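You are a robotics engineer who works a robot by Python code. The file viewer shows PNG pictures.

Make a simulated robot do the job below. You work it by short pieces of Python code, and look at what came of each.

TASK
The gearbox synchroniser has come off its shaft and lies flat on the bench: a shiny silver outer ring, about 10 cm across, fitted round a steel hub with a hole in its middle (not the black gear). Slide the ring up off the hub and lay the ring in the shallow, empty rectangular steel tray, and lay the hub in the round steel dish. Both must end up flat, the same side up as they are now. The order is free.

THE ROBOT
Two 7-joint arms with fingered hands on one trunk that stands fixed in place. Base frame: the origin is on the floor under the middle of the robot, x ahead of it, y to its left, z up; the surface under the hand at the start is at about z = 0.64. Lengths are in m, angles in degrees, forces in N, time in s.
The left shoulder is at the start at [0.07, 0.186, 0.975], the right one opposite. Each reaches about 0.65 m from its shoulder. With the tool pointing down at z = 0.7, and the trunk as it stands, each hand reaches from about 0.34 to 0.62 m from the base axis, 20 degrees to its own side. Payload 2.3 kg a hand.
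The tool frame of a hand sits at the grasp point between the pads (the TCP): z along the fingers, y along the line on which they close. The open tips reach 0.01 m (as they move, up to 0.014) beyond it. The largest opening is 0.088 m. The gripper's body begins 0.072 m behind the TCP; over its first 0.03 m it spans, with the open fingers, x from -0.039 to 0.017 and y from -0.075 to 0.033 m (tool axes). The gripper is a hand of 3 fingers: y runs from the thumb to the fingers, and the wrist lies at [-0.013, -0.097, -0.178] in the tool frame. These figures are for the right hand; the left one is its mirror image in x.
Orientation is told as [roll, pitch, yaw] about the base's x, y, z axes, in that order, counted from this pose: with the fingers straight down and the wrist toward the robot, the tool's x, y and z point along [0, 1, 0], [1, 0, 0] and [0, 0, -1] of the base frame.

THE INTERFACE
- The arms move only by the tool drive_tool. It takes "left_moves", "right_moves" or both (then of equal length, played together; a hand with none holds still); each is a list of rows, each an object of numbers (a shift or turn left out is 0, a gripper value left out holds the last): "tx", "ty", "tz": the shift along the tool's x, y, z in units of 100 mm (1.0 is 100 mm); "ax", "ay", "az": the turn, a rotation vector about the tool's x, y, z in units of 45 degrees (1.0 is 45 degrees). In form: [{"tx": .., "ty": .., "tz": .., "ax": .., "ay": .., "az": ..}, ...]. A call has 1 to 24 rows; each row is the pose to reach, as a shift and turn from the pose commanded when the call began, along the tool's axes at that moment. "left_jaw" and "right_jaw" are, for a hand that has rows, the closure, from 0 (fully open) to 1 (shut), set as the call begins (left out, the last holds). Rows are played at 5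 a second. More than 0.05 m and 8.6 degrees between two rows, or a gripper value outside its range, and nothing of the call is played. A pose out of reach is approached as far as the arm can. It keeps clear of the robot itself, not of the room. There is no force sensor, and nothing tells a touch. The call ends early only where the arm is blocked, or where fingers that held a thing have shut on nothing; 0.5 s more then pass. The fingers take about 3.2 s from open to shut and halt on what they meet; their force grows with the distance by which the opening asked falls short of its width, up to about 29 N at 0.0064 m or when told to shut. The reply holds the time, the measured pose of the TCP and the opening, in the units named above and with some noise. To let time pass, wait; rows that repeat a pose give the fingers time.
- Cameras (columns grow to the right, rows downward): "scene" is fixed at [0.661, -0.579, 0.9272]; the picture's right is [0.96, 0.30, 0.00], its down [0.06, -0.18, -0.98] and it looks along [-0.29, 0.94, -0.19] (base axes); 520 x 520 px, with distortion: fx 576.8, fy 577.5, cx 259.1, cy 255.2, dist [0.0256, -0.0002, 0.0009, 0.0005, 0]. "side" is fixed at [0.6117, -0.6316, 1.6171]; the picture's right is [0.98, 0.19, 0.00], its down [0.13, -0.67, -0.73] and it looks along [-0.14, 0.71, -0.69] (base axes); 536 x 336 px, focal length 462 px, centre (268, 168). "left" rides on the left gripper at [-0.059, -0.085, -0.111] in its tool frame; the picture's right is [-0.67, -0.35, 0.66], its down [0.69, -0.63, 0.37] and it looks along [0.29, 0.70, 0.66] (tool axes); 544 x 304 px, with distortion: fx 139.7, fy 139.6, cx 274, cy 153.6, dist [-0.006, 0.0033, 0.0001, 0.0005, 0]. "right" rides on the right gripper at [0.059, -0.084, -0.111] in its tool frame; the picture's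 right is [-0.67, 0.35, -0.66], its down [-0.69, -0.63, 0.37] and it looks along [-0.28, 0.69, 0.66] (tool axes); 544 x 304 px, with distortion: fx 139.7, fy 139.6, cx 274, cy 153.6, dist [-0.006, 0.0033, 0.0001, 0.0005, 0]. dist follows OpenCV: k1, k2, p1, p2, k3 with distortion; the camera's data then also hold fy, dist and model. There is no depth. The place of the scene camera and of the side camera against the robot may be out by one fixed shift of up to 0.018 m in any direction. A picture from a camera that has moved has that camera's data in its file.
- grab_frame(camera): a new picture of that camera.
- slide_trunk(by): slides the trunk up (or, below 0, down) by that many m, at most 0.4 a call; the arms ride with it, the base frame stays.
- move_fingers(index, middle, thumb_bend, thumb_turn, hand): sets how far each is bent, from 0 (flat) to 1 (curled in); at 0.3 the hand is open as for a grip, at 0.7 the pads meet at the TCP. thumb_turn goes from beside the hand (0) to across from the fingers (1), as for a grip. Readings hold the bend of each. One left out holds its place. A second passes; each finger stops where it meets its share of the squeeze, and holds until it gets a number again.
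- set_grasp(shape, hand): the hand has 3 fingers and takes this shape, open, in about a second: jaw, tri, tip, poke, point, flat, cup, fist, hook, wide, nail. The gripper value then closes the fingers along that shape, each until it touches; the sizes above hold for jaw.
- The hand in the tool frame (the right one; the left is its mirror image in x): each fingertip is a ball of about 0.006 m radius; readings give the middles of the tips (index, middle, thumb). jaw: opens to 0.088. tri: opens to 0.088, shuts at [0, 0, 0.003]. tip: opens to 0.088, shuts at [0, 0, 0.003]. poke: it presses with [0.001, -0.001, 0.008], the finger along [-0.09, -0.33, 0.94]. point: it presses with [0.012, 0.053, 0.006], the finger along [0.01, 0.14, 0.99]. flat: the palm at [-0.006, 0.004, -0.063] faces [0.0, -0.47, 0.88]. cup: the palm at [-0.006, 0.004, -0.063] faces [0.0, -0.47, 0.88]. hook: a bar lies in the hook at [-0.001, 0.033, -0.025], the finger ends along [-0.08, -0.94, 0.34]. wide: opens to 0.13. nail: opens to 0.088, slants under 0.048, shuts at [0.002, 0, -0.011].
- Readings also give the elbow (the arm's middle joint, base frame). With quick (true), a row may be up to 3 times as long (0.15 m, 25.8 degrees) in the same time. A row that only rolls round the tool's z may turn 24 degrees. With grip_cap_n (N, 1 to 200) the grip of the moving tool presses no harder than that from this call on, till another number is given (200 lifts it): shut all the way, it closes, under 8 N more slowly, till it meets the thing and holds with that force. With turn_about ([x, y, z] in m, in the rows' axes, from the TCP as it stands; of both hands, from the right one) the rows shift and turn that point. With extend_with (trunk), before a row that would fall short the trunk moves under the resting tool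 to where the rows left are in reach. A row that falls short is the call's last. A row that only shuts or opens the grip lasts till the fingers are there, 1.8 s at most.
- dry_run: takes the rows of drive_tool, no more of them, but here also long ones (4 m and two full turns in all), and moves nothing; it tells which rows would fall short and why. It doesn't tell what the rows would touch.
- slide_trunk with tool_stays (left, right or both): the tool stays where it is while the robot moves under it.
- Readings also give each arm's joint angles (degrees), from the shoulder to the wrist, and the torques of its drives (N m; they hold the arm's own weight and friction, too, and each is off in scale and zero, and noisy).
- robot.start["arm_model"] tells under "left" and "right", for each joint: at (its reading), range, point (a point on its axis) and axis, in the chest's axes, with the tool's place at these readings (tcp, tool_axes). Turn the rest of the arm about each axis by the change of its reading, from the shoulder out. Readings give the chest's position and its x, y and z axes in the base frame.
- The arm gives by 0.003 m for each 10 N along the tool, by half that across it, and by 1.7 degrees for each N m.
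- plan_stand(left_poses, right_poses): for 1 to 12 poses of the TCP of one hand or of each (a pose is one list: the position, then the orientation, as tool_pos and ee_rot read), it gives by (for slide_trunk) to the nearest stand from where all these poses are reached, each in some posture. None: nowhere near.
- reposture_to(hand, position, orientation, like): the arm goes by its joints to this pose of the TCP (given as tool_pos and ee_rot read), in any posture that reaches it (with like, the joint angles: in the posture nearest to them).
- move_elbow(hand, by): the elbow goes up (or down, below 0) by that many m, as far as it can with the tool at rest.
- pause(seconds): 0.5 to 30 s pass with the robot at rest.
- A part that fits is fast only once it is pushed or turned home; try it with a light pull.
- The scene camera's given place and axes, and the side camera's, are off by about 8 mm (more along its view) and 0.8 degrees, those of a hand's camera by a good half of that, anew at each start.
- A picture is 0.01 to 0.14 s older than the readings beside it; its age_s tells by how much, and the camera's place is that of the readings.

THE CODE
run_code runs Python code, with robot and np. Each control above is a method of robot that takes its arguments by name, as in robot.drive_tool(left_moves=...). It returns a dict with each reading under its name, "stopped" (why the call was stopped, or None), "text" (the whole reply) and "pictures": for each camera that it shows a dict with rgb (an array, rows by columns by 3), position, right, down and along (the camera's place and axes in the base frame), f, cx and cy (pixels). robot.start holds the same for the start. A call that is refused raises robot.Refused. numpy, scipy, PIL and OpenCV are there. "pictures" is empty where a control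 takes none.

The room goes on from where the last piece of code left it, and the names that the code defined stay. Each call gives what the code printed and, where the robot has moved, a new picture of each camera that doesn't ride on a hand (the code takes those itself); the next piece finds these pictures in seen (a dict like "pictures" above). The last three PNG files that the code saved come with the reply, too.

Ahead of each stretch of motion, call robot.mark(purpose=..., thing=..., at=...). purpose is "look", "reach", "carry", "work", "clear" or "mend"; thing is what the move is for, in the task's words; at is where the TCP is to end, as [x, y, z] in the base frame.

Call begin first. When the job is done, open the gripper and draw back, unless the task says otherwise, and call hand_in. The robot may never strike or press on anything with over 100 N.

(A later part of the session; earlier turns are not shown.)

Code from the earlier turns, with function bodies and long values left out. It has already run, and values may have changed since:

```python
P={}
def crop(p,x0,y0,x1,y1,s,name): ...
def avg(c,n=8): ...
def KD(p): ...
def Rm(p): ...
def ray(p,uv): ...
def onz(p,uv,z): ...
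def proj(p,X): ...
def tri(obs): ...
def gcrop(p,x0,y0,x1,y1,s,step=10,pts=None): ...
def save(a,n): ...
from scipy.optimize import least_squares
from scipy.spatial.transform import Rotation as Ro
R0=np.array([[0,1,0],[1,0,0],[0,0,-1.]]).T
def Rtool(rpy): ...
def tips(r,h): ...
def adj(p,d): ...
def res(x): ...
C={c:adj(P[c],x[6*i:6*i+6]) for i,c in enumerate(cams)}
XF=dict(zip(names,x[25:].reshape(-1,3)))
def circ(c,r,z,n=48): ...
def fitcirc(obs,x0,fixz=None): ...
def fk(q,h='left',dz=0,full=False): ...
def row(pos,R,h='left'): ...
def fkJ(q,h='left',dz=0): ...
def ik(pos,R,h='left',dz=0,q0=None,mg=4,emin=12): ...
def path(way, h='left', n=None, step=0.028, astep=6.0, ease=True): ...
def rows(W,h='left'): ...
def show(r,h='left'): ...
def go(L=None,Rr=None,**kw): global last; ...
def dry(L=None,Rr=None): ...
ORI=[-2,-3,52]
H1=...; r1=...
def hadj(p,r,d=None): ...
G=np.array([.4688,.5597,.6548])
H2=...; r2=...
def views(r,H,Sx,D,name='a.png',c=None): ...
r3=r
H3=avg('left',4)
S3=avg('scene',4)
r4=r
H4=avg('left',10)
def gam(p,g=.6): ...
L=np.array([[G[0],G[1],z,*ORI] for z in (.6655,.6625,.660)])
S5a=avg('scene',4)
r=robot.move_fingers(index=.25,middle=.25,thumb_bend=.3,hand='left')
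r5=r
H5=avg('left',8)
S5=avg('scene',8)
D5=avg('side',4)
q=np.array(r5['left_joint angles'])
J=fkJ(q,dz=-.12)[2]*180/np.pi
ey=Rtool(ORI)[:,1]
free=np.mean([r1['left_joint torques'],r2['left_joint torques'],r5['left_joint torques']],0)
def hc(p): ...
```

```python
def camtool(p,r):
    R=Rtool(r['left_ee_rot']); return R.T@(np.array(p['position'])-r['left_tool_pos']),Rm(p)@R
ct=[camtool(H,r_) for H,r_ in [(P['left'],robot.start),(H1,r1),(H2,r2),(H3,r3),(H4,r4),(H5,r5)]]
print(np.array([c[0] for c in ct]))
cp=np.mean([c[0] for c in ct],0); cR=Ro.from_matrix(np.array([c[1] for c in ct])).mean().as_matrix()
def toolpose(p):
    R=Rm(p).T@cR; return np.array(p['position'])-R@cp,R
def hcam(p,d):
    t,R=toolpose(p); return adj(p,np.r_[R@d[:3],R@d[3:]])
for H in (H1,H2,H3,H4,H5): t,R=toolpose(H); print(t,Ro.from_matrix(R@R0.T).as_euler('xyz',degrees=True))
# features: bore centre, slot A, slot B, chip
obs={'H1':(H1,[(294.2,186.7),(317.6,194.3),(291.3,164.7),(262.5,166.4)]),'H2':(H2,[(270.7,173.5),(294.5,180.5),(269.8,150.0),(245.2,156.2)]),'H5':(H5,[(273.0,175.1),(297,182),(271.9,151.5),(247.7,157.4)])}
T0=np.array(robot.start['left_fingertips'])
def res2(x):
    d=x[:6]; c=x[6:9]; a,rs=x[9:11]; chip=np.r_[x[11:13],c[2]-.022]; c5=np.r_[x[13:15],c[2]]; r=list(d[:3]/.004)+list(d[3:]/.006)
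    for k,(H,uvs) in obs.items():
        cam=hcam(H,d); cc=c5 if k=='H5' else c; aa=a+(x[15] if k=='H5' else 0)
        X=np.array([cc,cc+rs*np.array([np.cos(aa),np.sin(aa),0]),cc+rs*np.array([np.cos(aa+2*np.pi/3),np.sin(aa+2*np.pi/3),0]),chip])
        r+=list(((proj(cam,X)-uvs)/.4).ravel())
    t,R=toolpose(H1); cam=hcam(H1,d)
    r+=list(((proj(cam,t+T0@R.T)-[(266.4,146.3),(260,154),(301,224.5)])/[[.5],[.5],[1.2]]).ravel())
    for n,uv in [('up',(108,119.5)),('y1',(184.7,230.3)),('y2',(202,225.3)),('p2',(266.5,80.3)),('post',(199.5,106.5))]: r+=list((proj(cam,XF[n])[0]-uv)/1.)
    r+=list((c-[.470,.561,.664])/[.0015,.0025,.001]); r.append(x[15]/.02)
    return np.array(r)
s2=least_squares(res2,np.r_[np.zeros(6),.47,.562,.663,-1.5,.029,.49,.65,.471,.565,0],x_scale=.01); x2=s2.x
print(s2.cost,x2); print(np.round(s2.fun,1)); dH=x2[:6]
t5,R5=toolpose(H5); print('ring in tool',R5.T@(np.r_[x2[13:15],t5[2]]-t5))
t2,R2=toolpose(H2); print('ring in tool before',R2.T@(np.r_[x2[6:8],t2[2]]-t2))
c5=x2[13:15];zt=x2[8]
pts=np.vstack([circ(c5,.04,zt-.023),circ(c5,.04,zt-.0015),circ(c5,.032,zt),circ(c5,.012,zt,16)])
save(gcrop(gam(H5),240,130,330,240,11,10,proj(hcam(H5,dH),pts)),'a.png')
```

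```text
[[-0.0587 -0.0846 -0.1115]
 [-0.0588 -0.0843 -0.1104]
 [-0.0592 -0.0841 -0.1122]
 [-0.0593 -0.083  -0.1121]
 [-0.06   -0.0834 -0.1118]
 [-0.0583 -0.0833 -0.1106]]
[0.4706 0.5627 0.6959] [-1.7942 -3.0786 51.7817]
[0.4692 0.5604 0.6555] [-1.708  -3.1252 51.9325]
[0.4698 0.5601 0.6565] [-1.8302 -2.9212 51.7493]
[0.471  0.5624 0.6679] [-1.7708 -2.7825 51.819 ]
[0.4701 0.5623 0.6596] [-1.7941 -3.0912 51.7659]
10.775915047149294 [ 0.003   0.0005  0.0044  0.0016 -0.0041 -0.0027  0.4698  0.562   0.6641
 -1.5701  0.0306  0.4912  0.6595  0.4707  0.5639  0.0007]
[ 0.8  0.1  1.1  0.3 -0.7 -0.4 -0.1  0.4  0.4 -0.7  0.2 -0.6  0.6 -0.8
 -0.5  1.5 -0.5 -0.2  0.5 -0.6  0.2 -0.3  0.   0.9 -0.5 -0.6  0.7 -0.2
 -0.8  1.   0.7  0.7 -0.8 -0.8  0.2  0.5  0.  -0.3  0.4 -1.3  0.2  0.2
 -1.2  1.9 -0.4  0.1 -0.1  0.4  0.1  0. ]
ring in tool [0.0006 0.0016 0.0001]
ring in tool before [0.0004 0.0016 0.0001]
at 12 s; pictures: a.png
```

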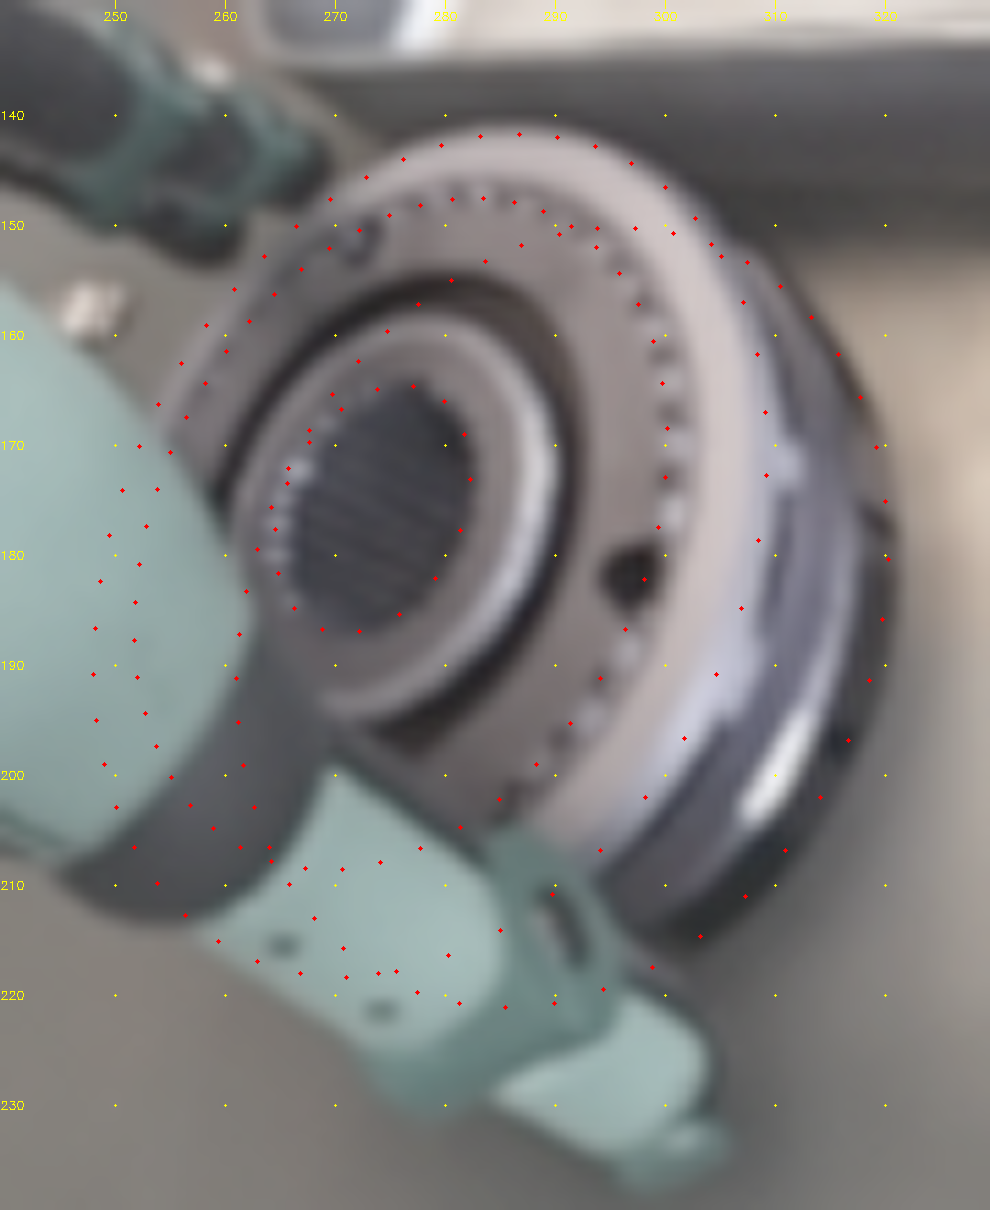

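```python
G2=np.array([.4673,.5546,.6585]); ORI2=[-2,-1.5,51]
robot.mark(purpose='mend',thing='outer ring: grip anew in its groove',at=G2.tolist())
L=np.array([[*G2,*ORI2]])
if dry(np.array([[*G2,*ORI2],[G2[0],G2[1],.70,*ORI2]])):
    r=go(L,grip_cap_n=200); print(r['left_fingertips'])
    r=robot.move_fingers(index=.7,middle=.7,thumb_bend=.7,hand='left'); show(r); print(r['left_fingertips']); r6=r
    H6=avg('left',6); S6=avg('scene',8); D6=avg('side',4)
    views(r6,H6,S6,D6)
    save(np.hstack([gcrop(gam(S3),310,255,368,298,13,5),gcrop(gam(S6),310,255,368,298,13,5,proj(C['scene'],tips(r6,'left')))]),'b.png')
```

```text
every row is in reach
left fingertips at the last pose, as now bent (base frame): [[0.503, 0.59, 0.701], [0.495, 0.603, 0.7], [0.433, 0.516, 0.698]]
stopped: None t 12.5
  tool_pos [0.4683, 0.5567, 0.6579]
  ee_rot [-2.1, -1.5, 50.9]
  gripper_width 0.0923
  bend [0.23, 0.25, 0.27, 0.99]
  joint angles [92.3, 29.6, -73.0, 30.7, -97.2, 44.7, 168.3]
  joint torques [4.54, -1.12, -2.11, -1.02, 0.24, -0.35, 0.02]
  tips [[0.5082, 0.5976, 0.6596], [0.4971, 0.6068, 0.6576], [0.4346, 0.5196, 0.6559]] chest [0.0049, 0.0029, 0.8547]
[[-0.0052, 0.0569, 0.0], [0.0093, 0.057, 0.0015], [0.0028, -0.0501, 0.0006]]
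stopped: None t 13.8
  tool_pos [0.4681, 0.5541, 0.6596]
  ee_rot [-2.0, -1.4, 50.7]
  gripper_width 0.0726
  bend [0.33, 0.33, 0.33, 0.98]
  joint angles [92.3, 29.8, -73.1, 30.2, -97.2, 44.8, 168.4]
  joint torques [3.54, -0.74, -1.76, 0.06, -0.12, -0.11, -0.01]
  tips [[0.505, 0.5876, 0.6593], [0.4869, 0.5978, 0.6549], [0.4447, 0.5247, 0.6548]] chest [0.0043, 0.0011, 0.854]
[[-0.0073, 0.0493, 0.0018], [0.0133, 0.0456, 0.0054], [-0.0004, -0.0377, 0.0039]]
at 14 s; pictures: scene, side, a.png, b.png
```

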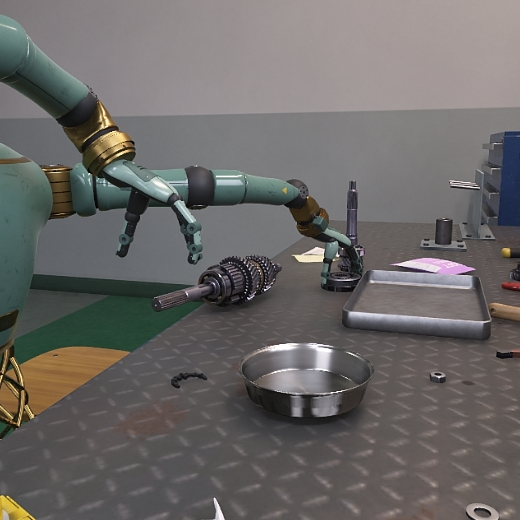

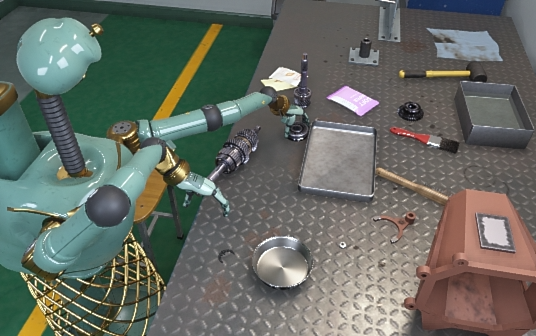

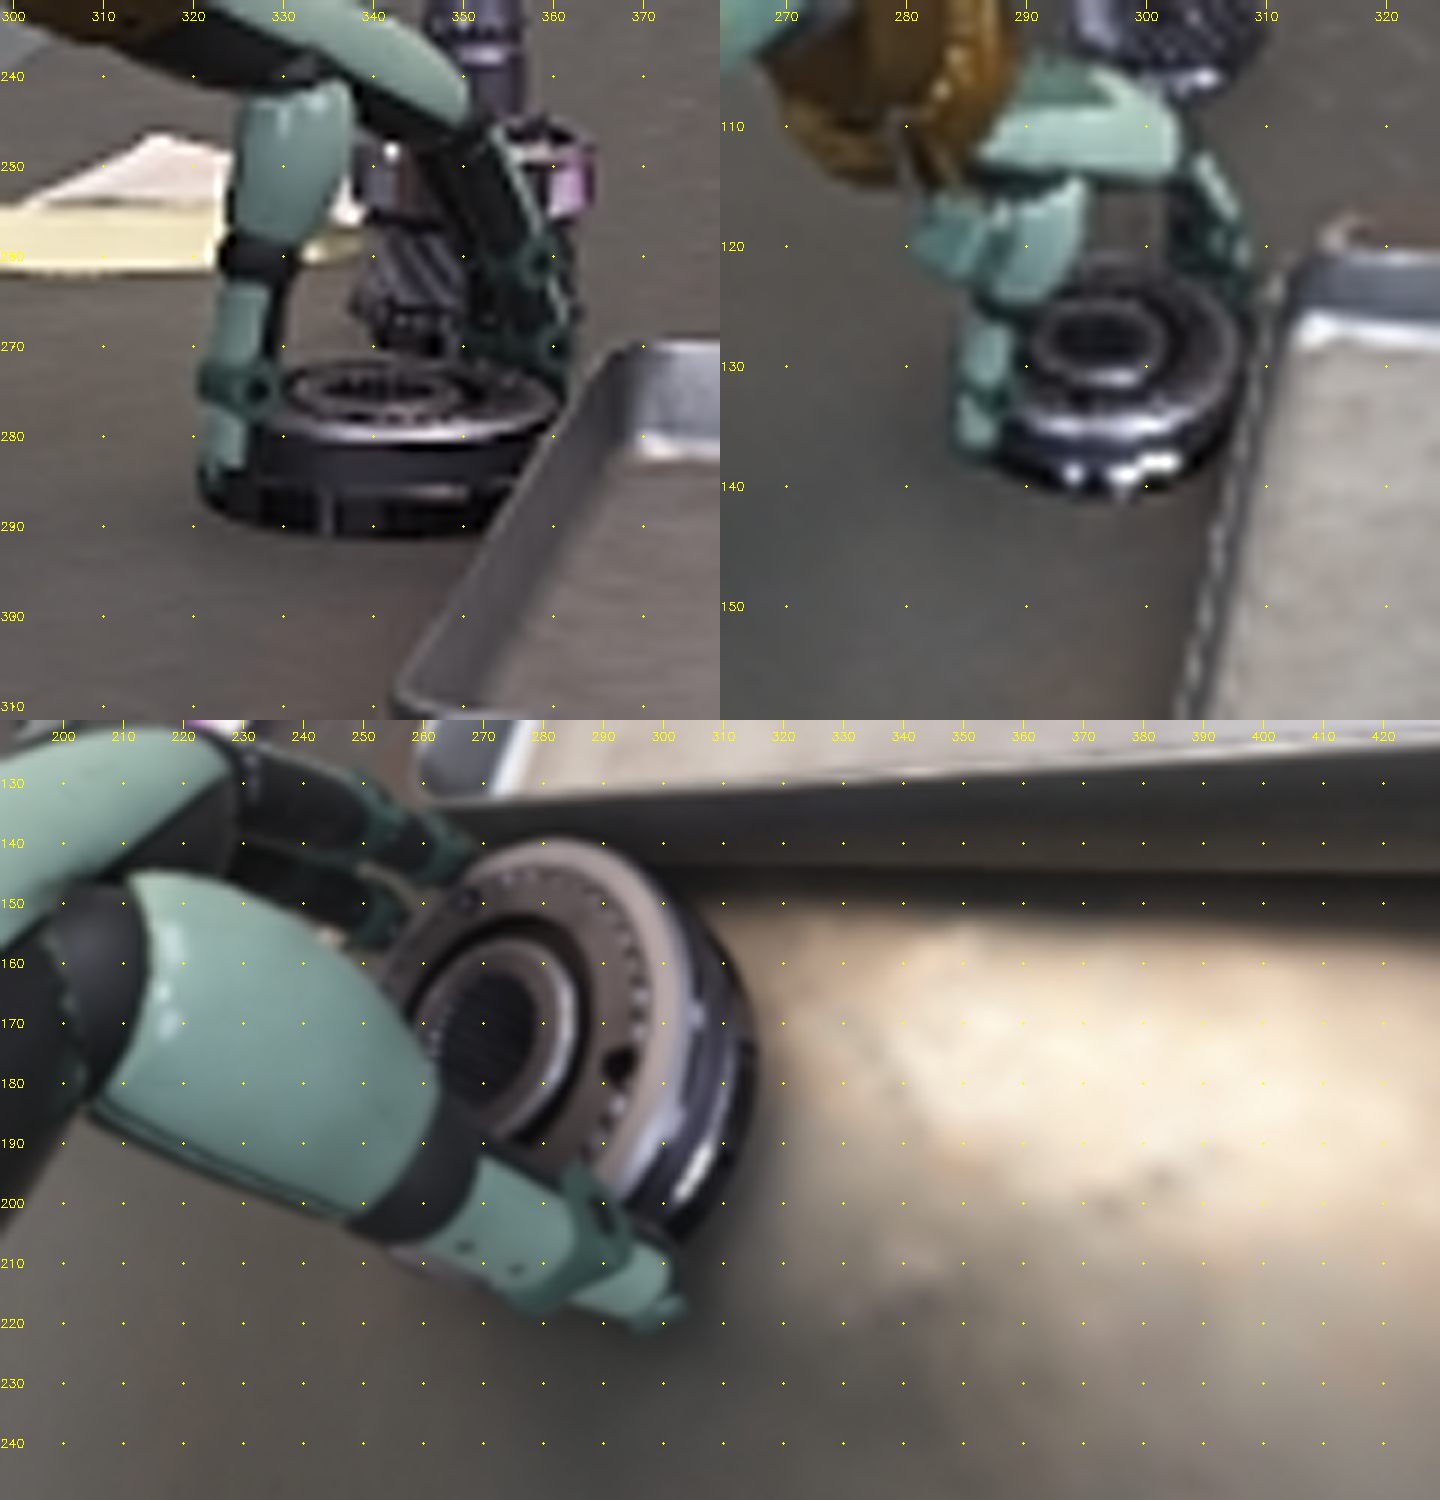

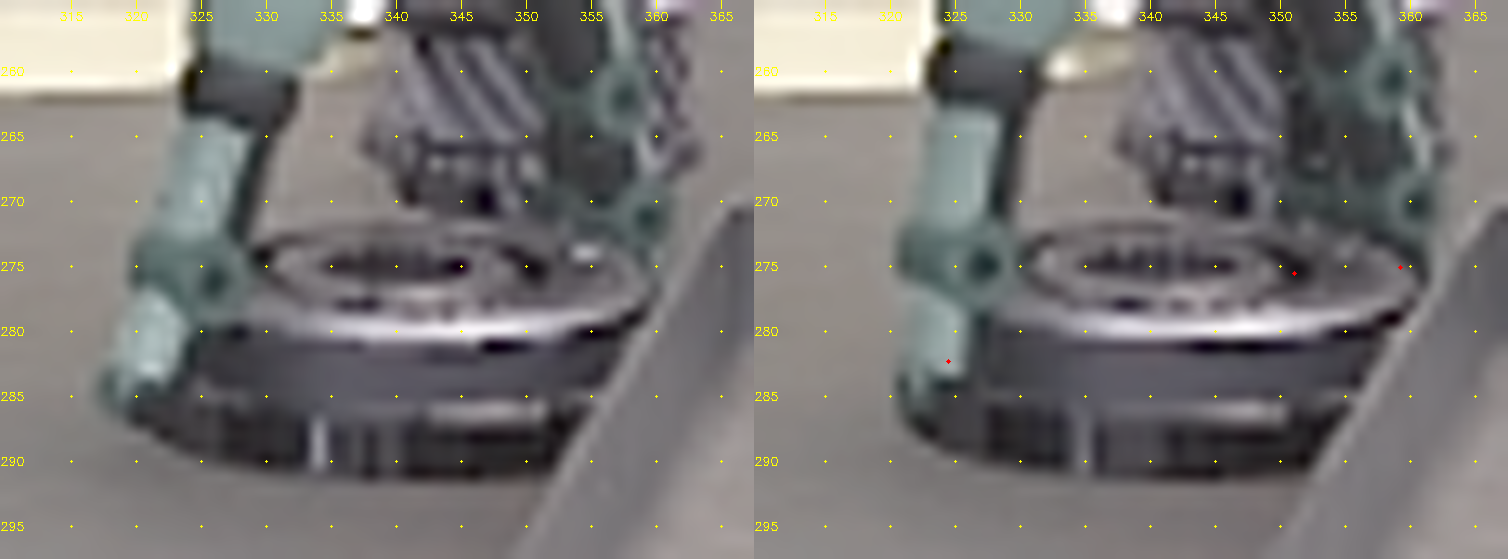

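```python
robot.mark(purpose='work',thing='slide the ring up off the hub',at=[G2[0],G2[1],.70])
L=np.array([[G2[0],G2[1],G2[2]+d,*ORI2] for d in (.002,.005,.008,.011,.014)])
r=go(L); r7=r
print(r['left_fingertips'])
H7=avg('left',4); S7=avg('scene',6); D7=avg('side',4)
views(r7,H7,S7,D7)
save(gcrop(gam(S7),312,252,368,296,20,5),'b.png')
```

```text
stopped: None t 15.4
  tool_pos [0.4689, 0.5574, 0.6721]
  ee_rot [-2.1, -1.5, 50.8]
  gripper_width 0.0723
  bend [0.33, 0.33, 0.33, 0.98]
  joint angles [94.7, 29.2, -74.4, 31.3, -98.0, 46.4, 168.2]
  joint torques [5.34, -1.18, -2.54, -0.69, 0.2, -0.54, -0.02]
  tips [[0.5058, 0.591, 0.6719], [0.4877, 0.6011, 0.6674], [0.4456, 0.5279, 0.6672]] chest [0.005, 0.0033, 0.8556]
[[-0.0073, 0.0493, 0.0018], [0.0133, 0.0456, 0.0054], [-0.0004, -0.0377, 0.0039]]
at 15 s; pictures: scene, side, a.png, b.png
```

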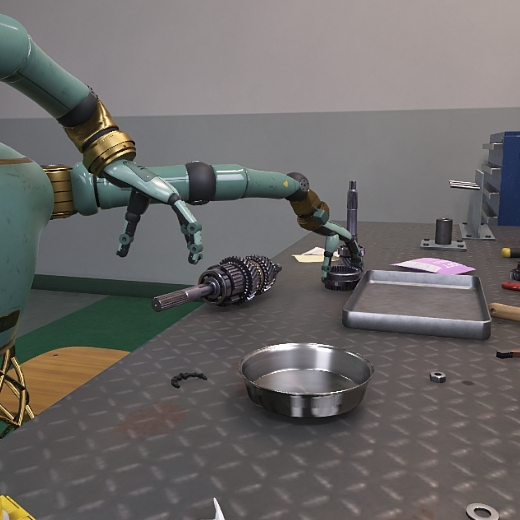

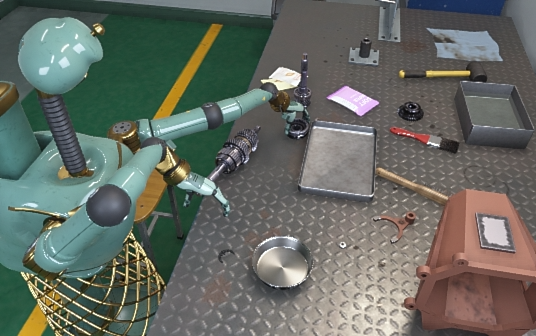

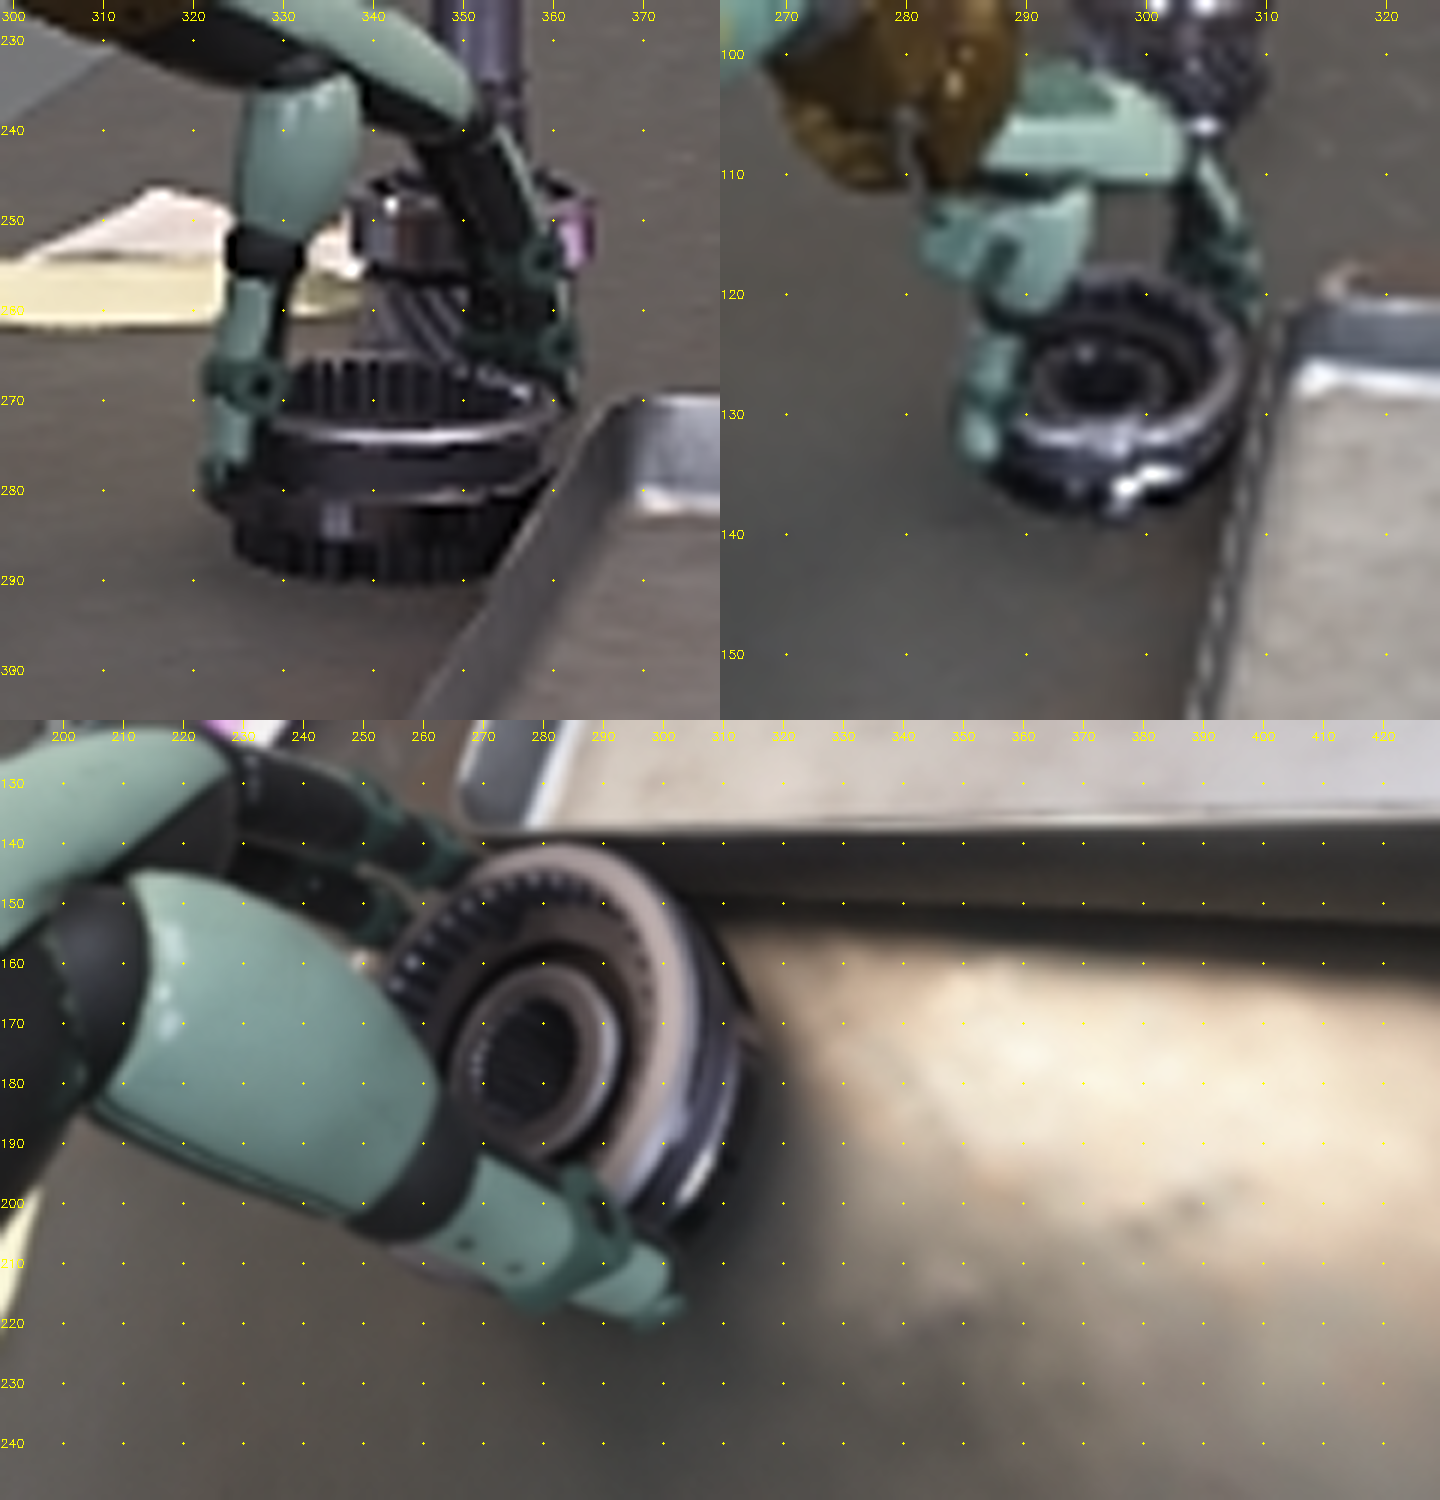

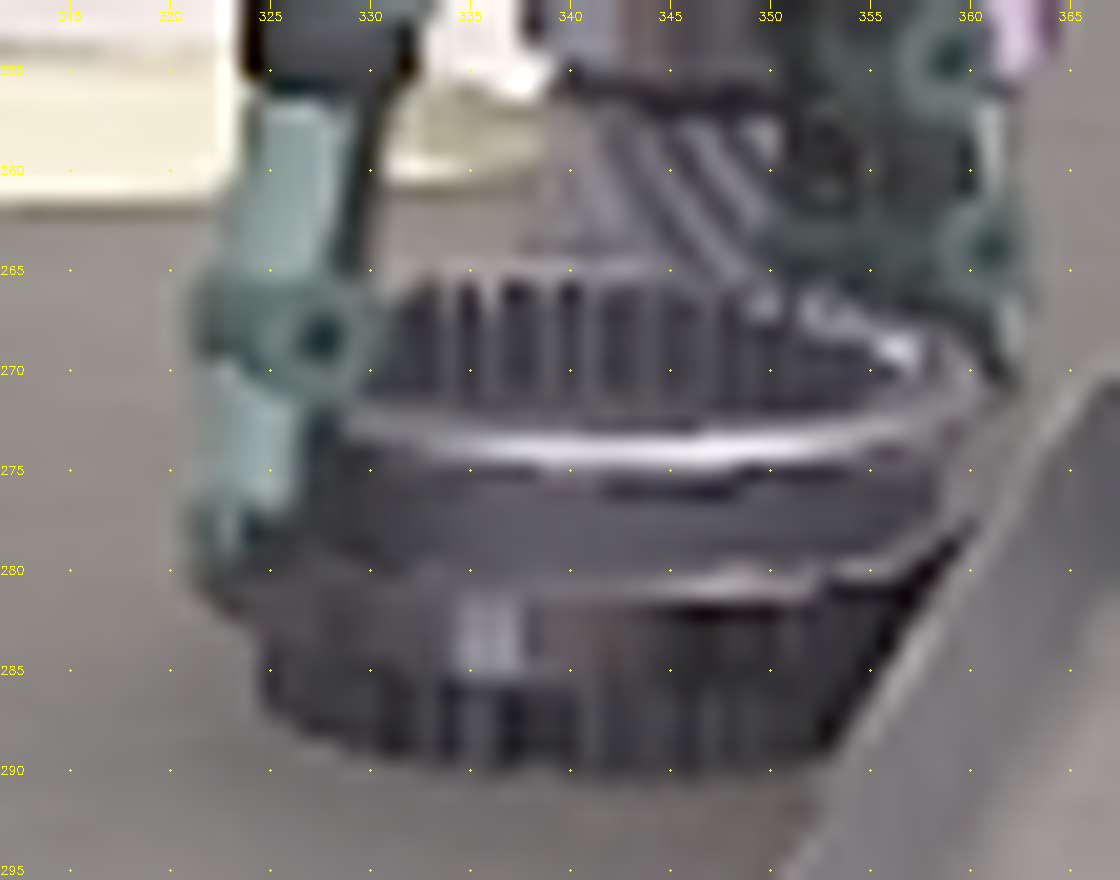

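```python
L=np.array([[G2[0],G2[1],G2[2]+d,*ORI2] for d in (.017,.021,.025,.030,.037,.045)])
r=go(L); r8=r
print(r['left_fingertips'])
H8=avg('left',4); S8=avg('scene',8); D8=avg('side',4)
views(r8,H8,S8,D8,c=[.47,.56,.675])
save(gcrop(gam(S8),312,240,368,296,20,5),'b.png')
PL=np.array([.585,.357,G2[2]+.0015]); ORI3=[-2,-1.5,23]
Lc=path([[.482,.533,.713,-2,-1.5,48],[.535,.452,.715,-2,-1.5,36],[.578,.370,.707,-2,-1.5,25],[.585,.357,.683,*ORI3]],step=.022)
Lc=np.vstack([Lc,[[.585,.357,z,*ORI3] for z in (.673,.666,.662,PL[2])]]); print(Lc); dry(Lc)
```

```text
stopped: None t 17.0
  tool_pos [0.4675, 0.5555, 0.7026]
  ee_rot [-2.1, -1.5, 50.9]
  gripper_width 0.0209
  bend [0.46, 0.48, 0.75, 1.0]
  joint angles [99.1, 29.3, -77.4, 30.7, -99.9, 50.2, 169.5]
  joint torques [4.27, -1.09, -1.91, -0.48, 0.19, -0.32, -0.05]
  tips [[0.4912, 0.5755, 0.6981], [0.4761, 0.5851, 0.6969], [0.4641, 0.5516, 0.6997]] chest [0.0044, 0.0028, 0.8558]
[[-0.0056, 0.0303, 0.0055], [0.0122, 0.0282, 0.006], [0.0003, -0.0053, 0.0028]]
[[ 0.4734  0.5458  0.7085 -2.     -1.5    49.7878]
 [ 0.4814  0.5339  0.7129 -2.     -1.5    48.1214]
 [ 0.4914  0.5191  0.7137 -2.     -1.5    45.9821]
 [ 0.5029  0.5021  0.7143 -2.     -1.5    43.4371]
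 [ 0.5154  0.4834  0.7148 -2.     -1.5    40.6097]
 [ 0.528   0.4636  0.715  -2.     -1.5    37.6674]
 [ 0.5401  0.443   0.7149 -2.     -1.5    34.7569]
 [ 0.5521  0.4206  0.7141 -2.     -1.5    31.7642]
 [ 0.5631  0.3991  0.7123 -2.     -1.5    28.952 ]
 [ 0.5721  0.3814  0.7098 -2.     -1.5    26.6035]
 [ 0.5784  0.3692  0.7067 -2.     -1.5    24.8784]
 [ 0.5825  0.3616  0.6954 -2.     -1.5    23.7344]
 [ 0.585   0.357   0.683  -2.     -1.5    23.    ]
 [ 0.585   0.357   0.673  -2.     -1.5    23.    ]
 [ 0.585   0.357   0.666  -2.     -1.5    23.    ]
 [ 0.585   0.357   0.662  -2.     -1.5    23.    ]
 [ 0.585   0.357   0.66   -2.     -1.5    23.    ]]
every row is in reach
left fingertips at the last pose, as now bent (base frame): [[0.615, 0.363, 0.657], [0.605, 0.377, 0.655], [0.579, 0.354, 0.657]]
at 17 s; pictures: scene, side, a.png, b.png
```

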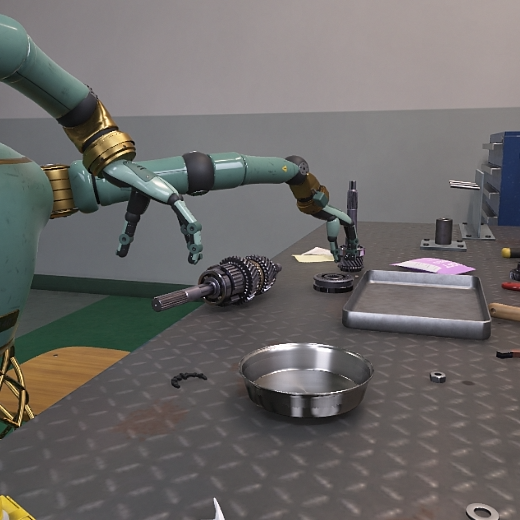

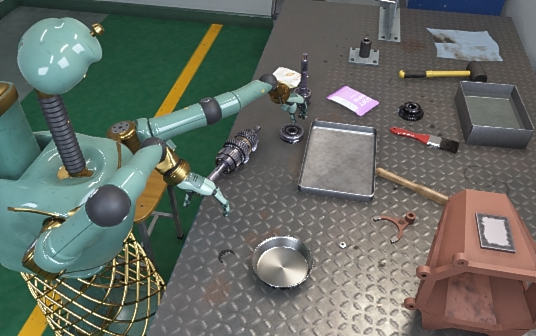

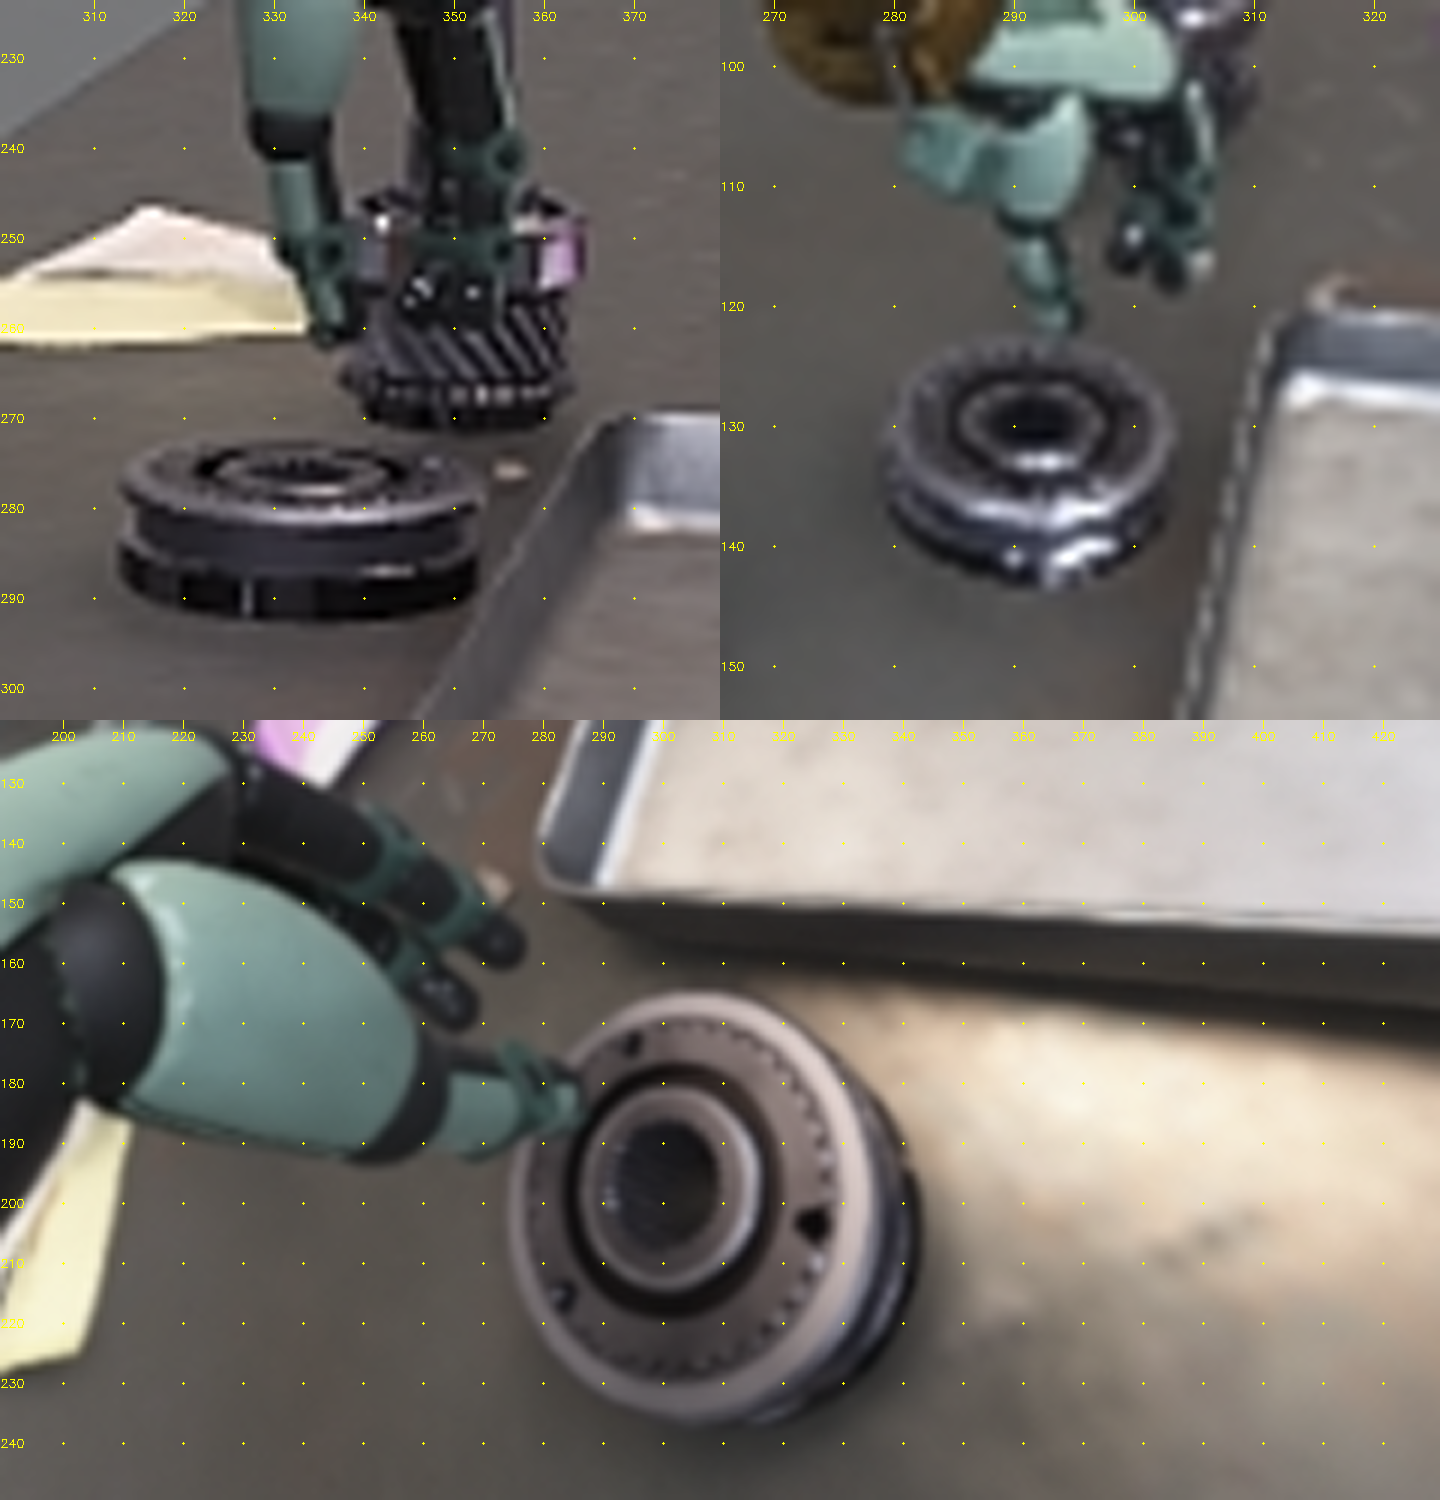

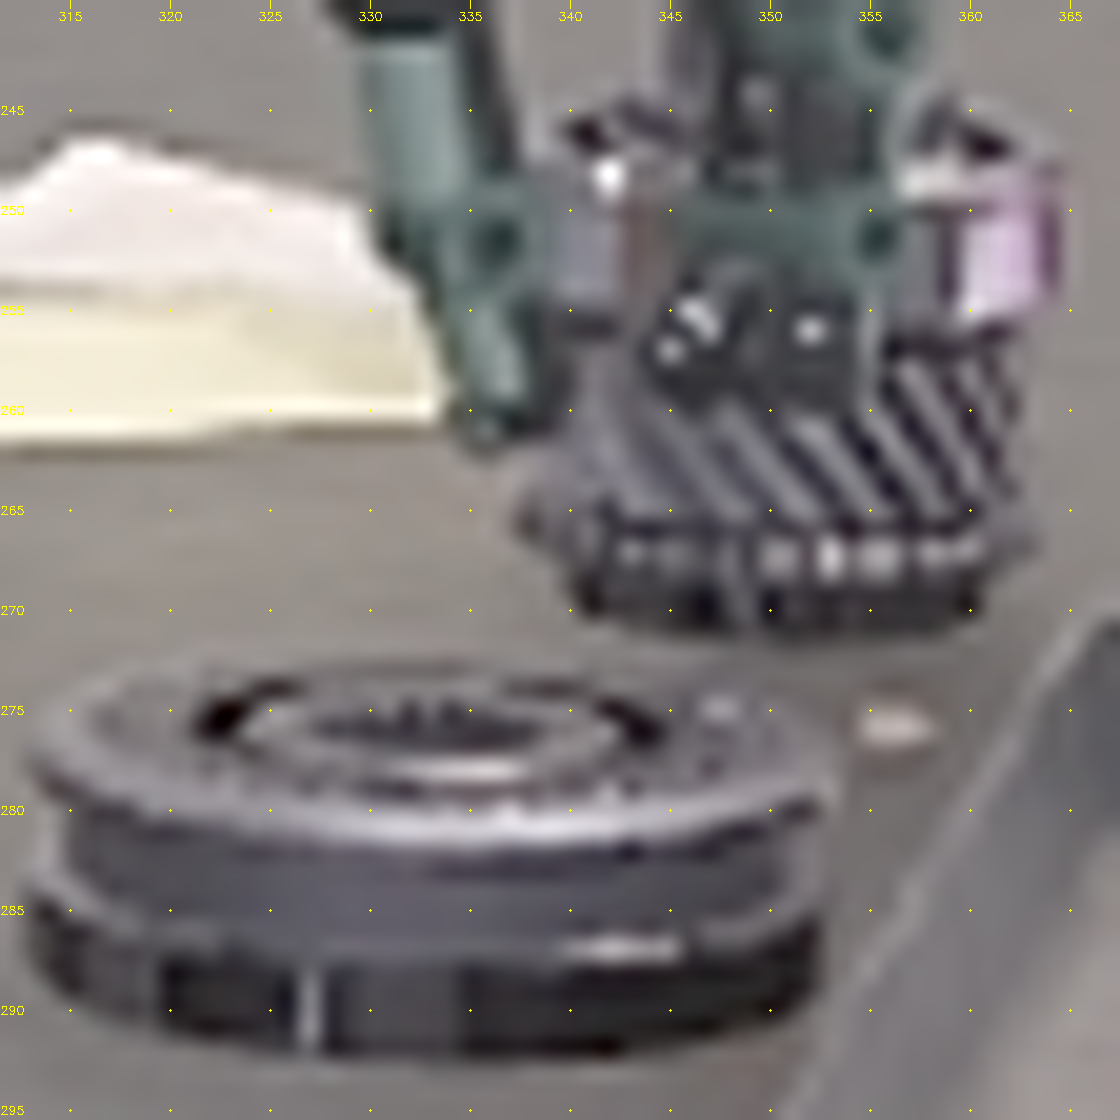

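```python
print(r8['text'])
H9=avg('left',10); S9=avg('scene',10); D9=avg('side',6)
def tipsH(H,r):
    t,R=toolpose(H); return t+np.array(r['left_fingertips'])@R.T
save(gcrop(gam(H9),240,135,355,245,12,10,proj(hcam(H9,dH),tipsH(H9,r8))),'a.png')
save(np.hstack([gcrop(gam(H6),240,130,325,230,9,10,proj(hcam(H6,dH),tipsH(H6,r6))),gcrop(gam(H7),240,130,325,230,9,10,proj(hcam(H7,dH),tipsH(H7,r7)))]),'b.png')
save(gcrop(gam(S9),308,268,358,297,30,5),'c.png')
```

```text
clock: 17.0
left_tool_pos: [0.4675, 0.5555, 0.7026]
left_ee_rot: [-2.1, -1.5, 50.9]
left_gripper_width: 0.0209
left_shape: fingers
left_bend: [0.46, 0.48, 0.75, 1.0]
left_fingertips: [[-0.0056, 0.0303, 0.0055], [0.0122, 0.0282, 0.006], [0.0003, -0.0053, 0.0028]]
left_joint angles: [99.1, 29.3, -77.4, 30.7, -99.9, 50.2, 169.5]
left_joint torques: [4.27, -1.09, -1.91, -0.48, 0.19, -0.32, -0.05]
left_elbow: [0.2589, 0.3198, 0.8808]
right_tool_pos: [0.3248, 0.055, 0.7934]
right_ee_rot: [-0.1, 0.0, 0.1]
right_gripper_width: 0.0881
right_shape: jaw
right_bend: [0.3, 0.3, 0.3, 0.97]
right_fingertips: [[0.0051, 0.0495, 0.0018], [-0.0095, 0.0499, 0.0029], [-0.001, -0.0506, 0.0009]]
right_joint angles: [136.7, 1.1, 82.4, 107.9, 96.8, 80.0, -74.5]
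right_joint torques: [4.15, 2.24, 2.04, -1.6, -0.35, 0.03, 0.05]
right_elbow: [0.2276, -0.1682, 1.0185]
left joints allow a turn about the tool's z of: [10.0, 0.0]
trunk travel left (down, up): [-0.413, 0.427]
chest position: [0.0044, 0.0028, 0.8558]
chest axes: [[1.0, 0.0, -0.0047], [0.0, 1.0, -0.0034], [0.0047, 0.0034, 1.0]]
at 17 s; pictures: a.png, b.png, c.png
```

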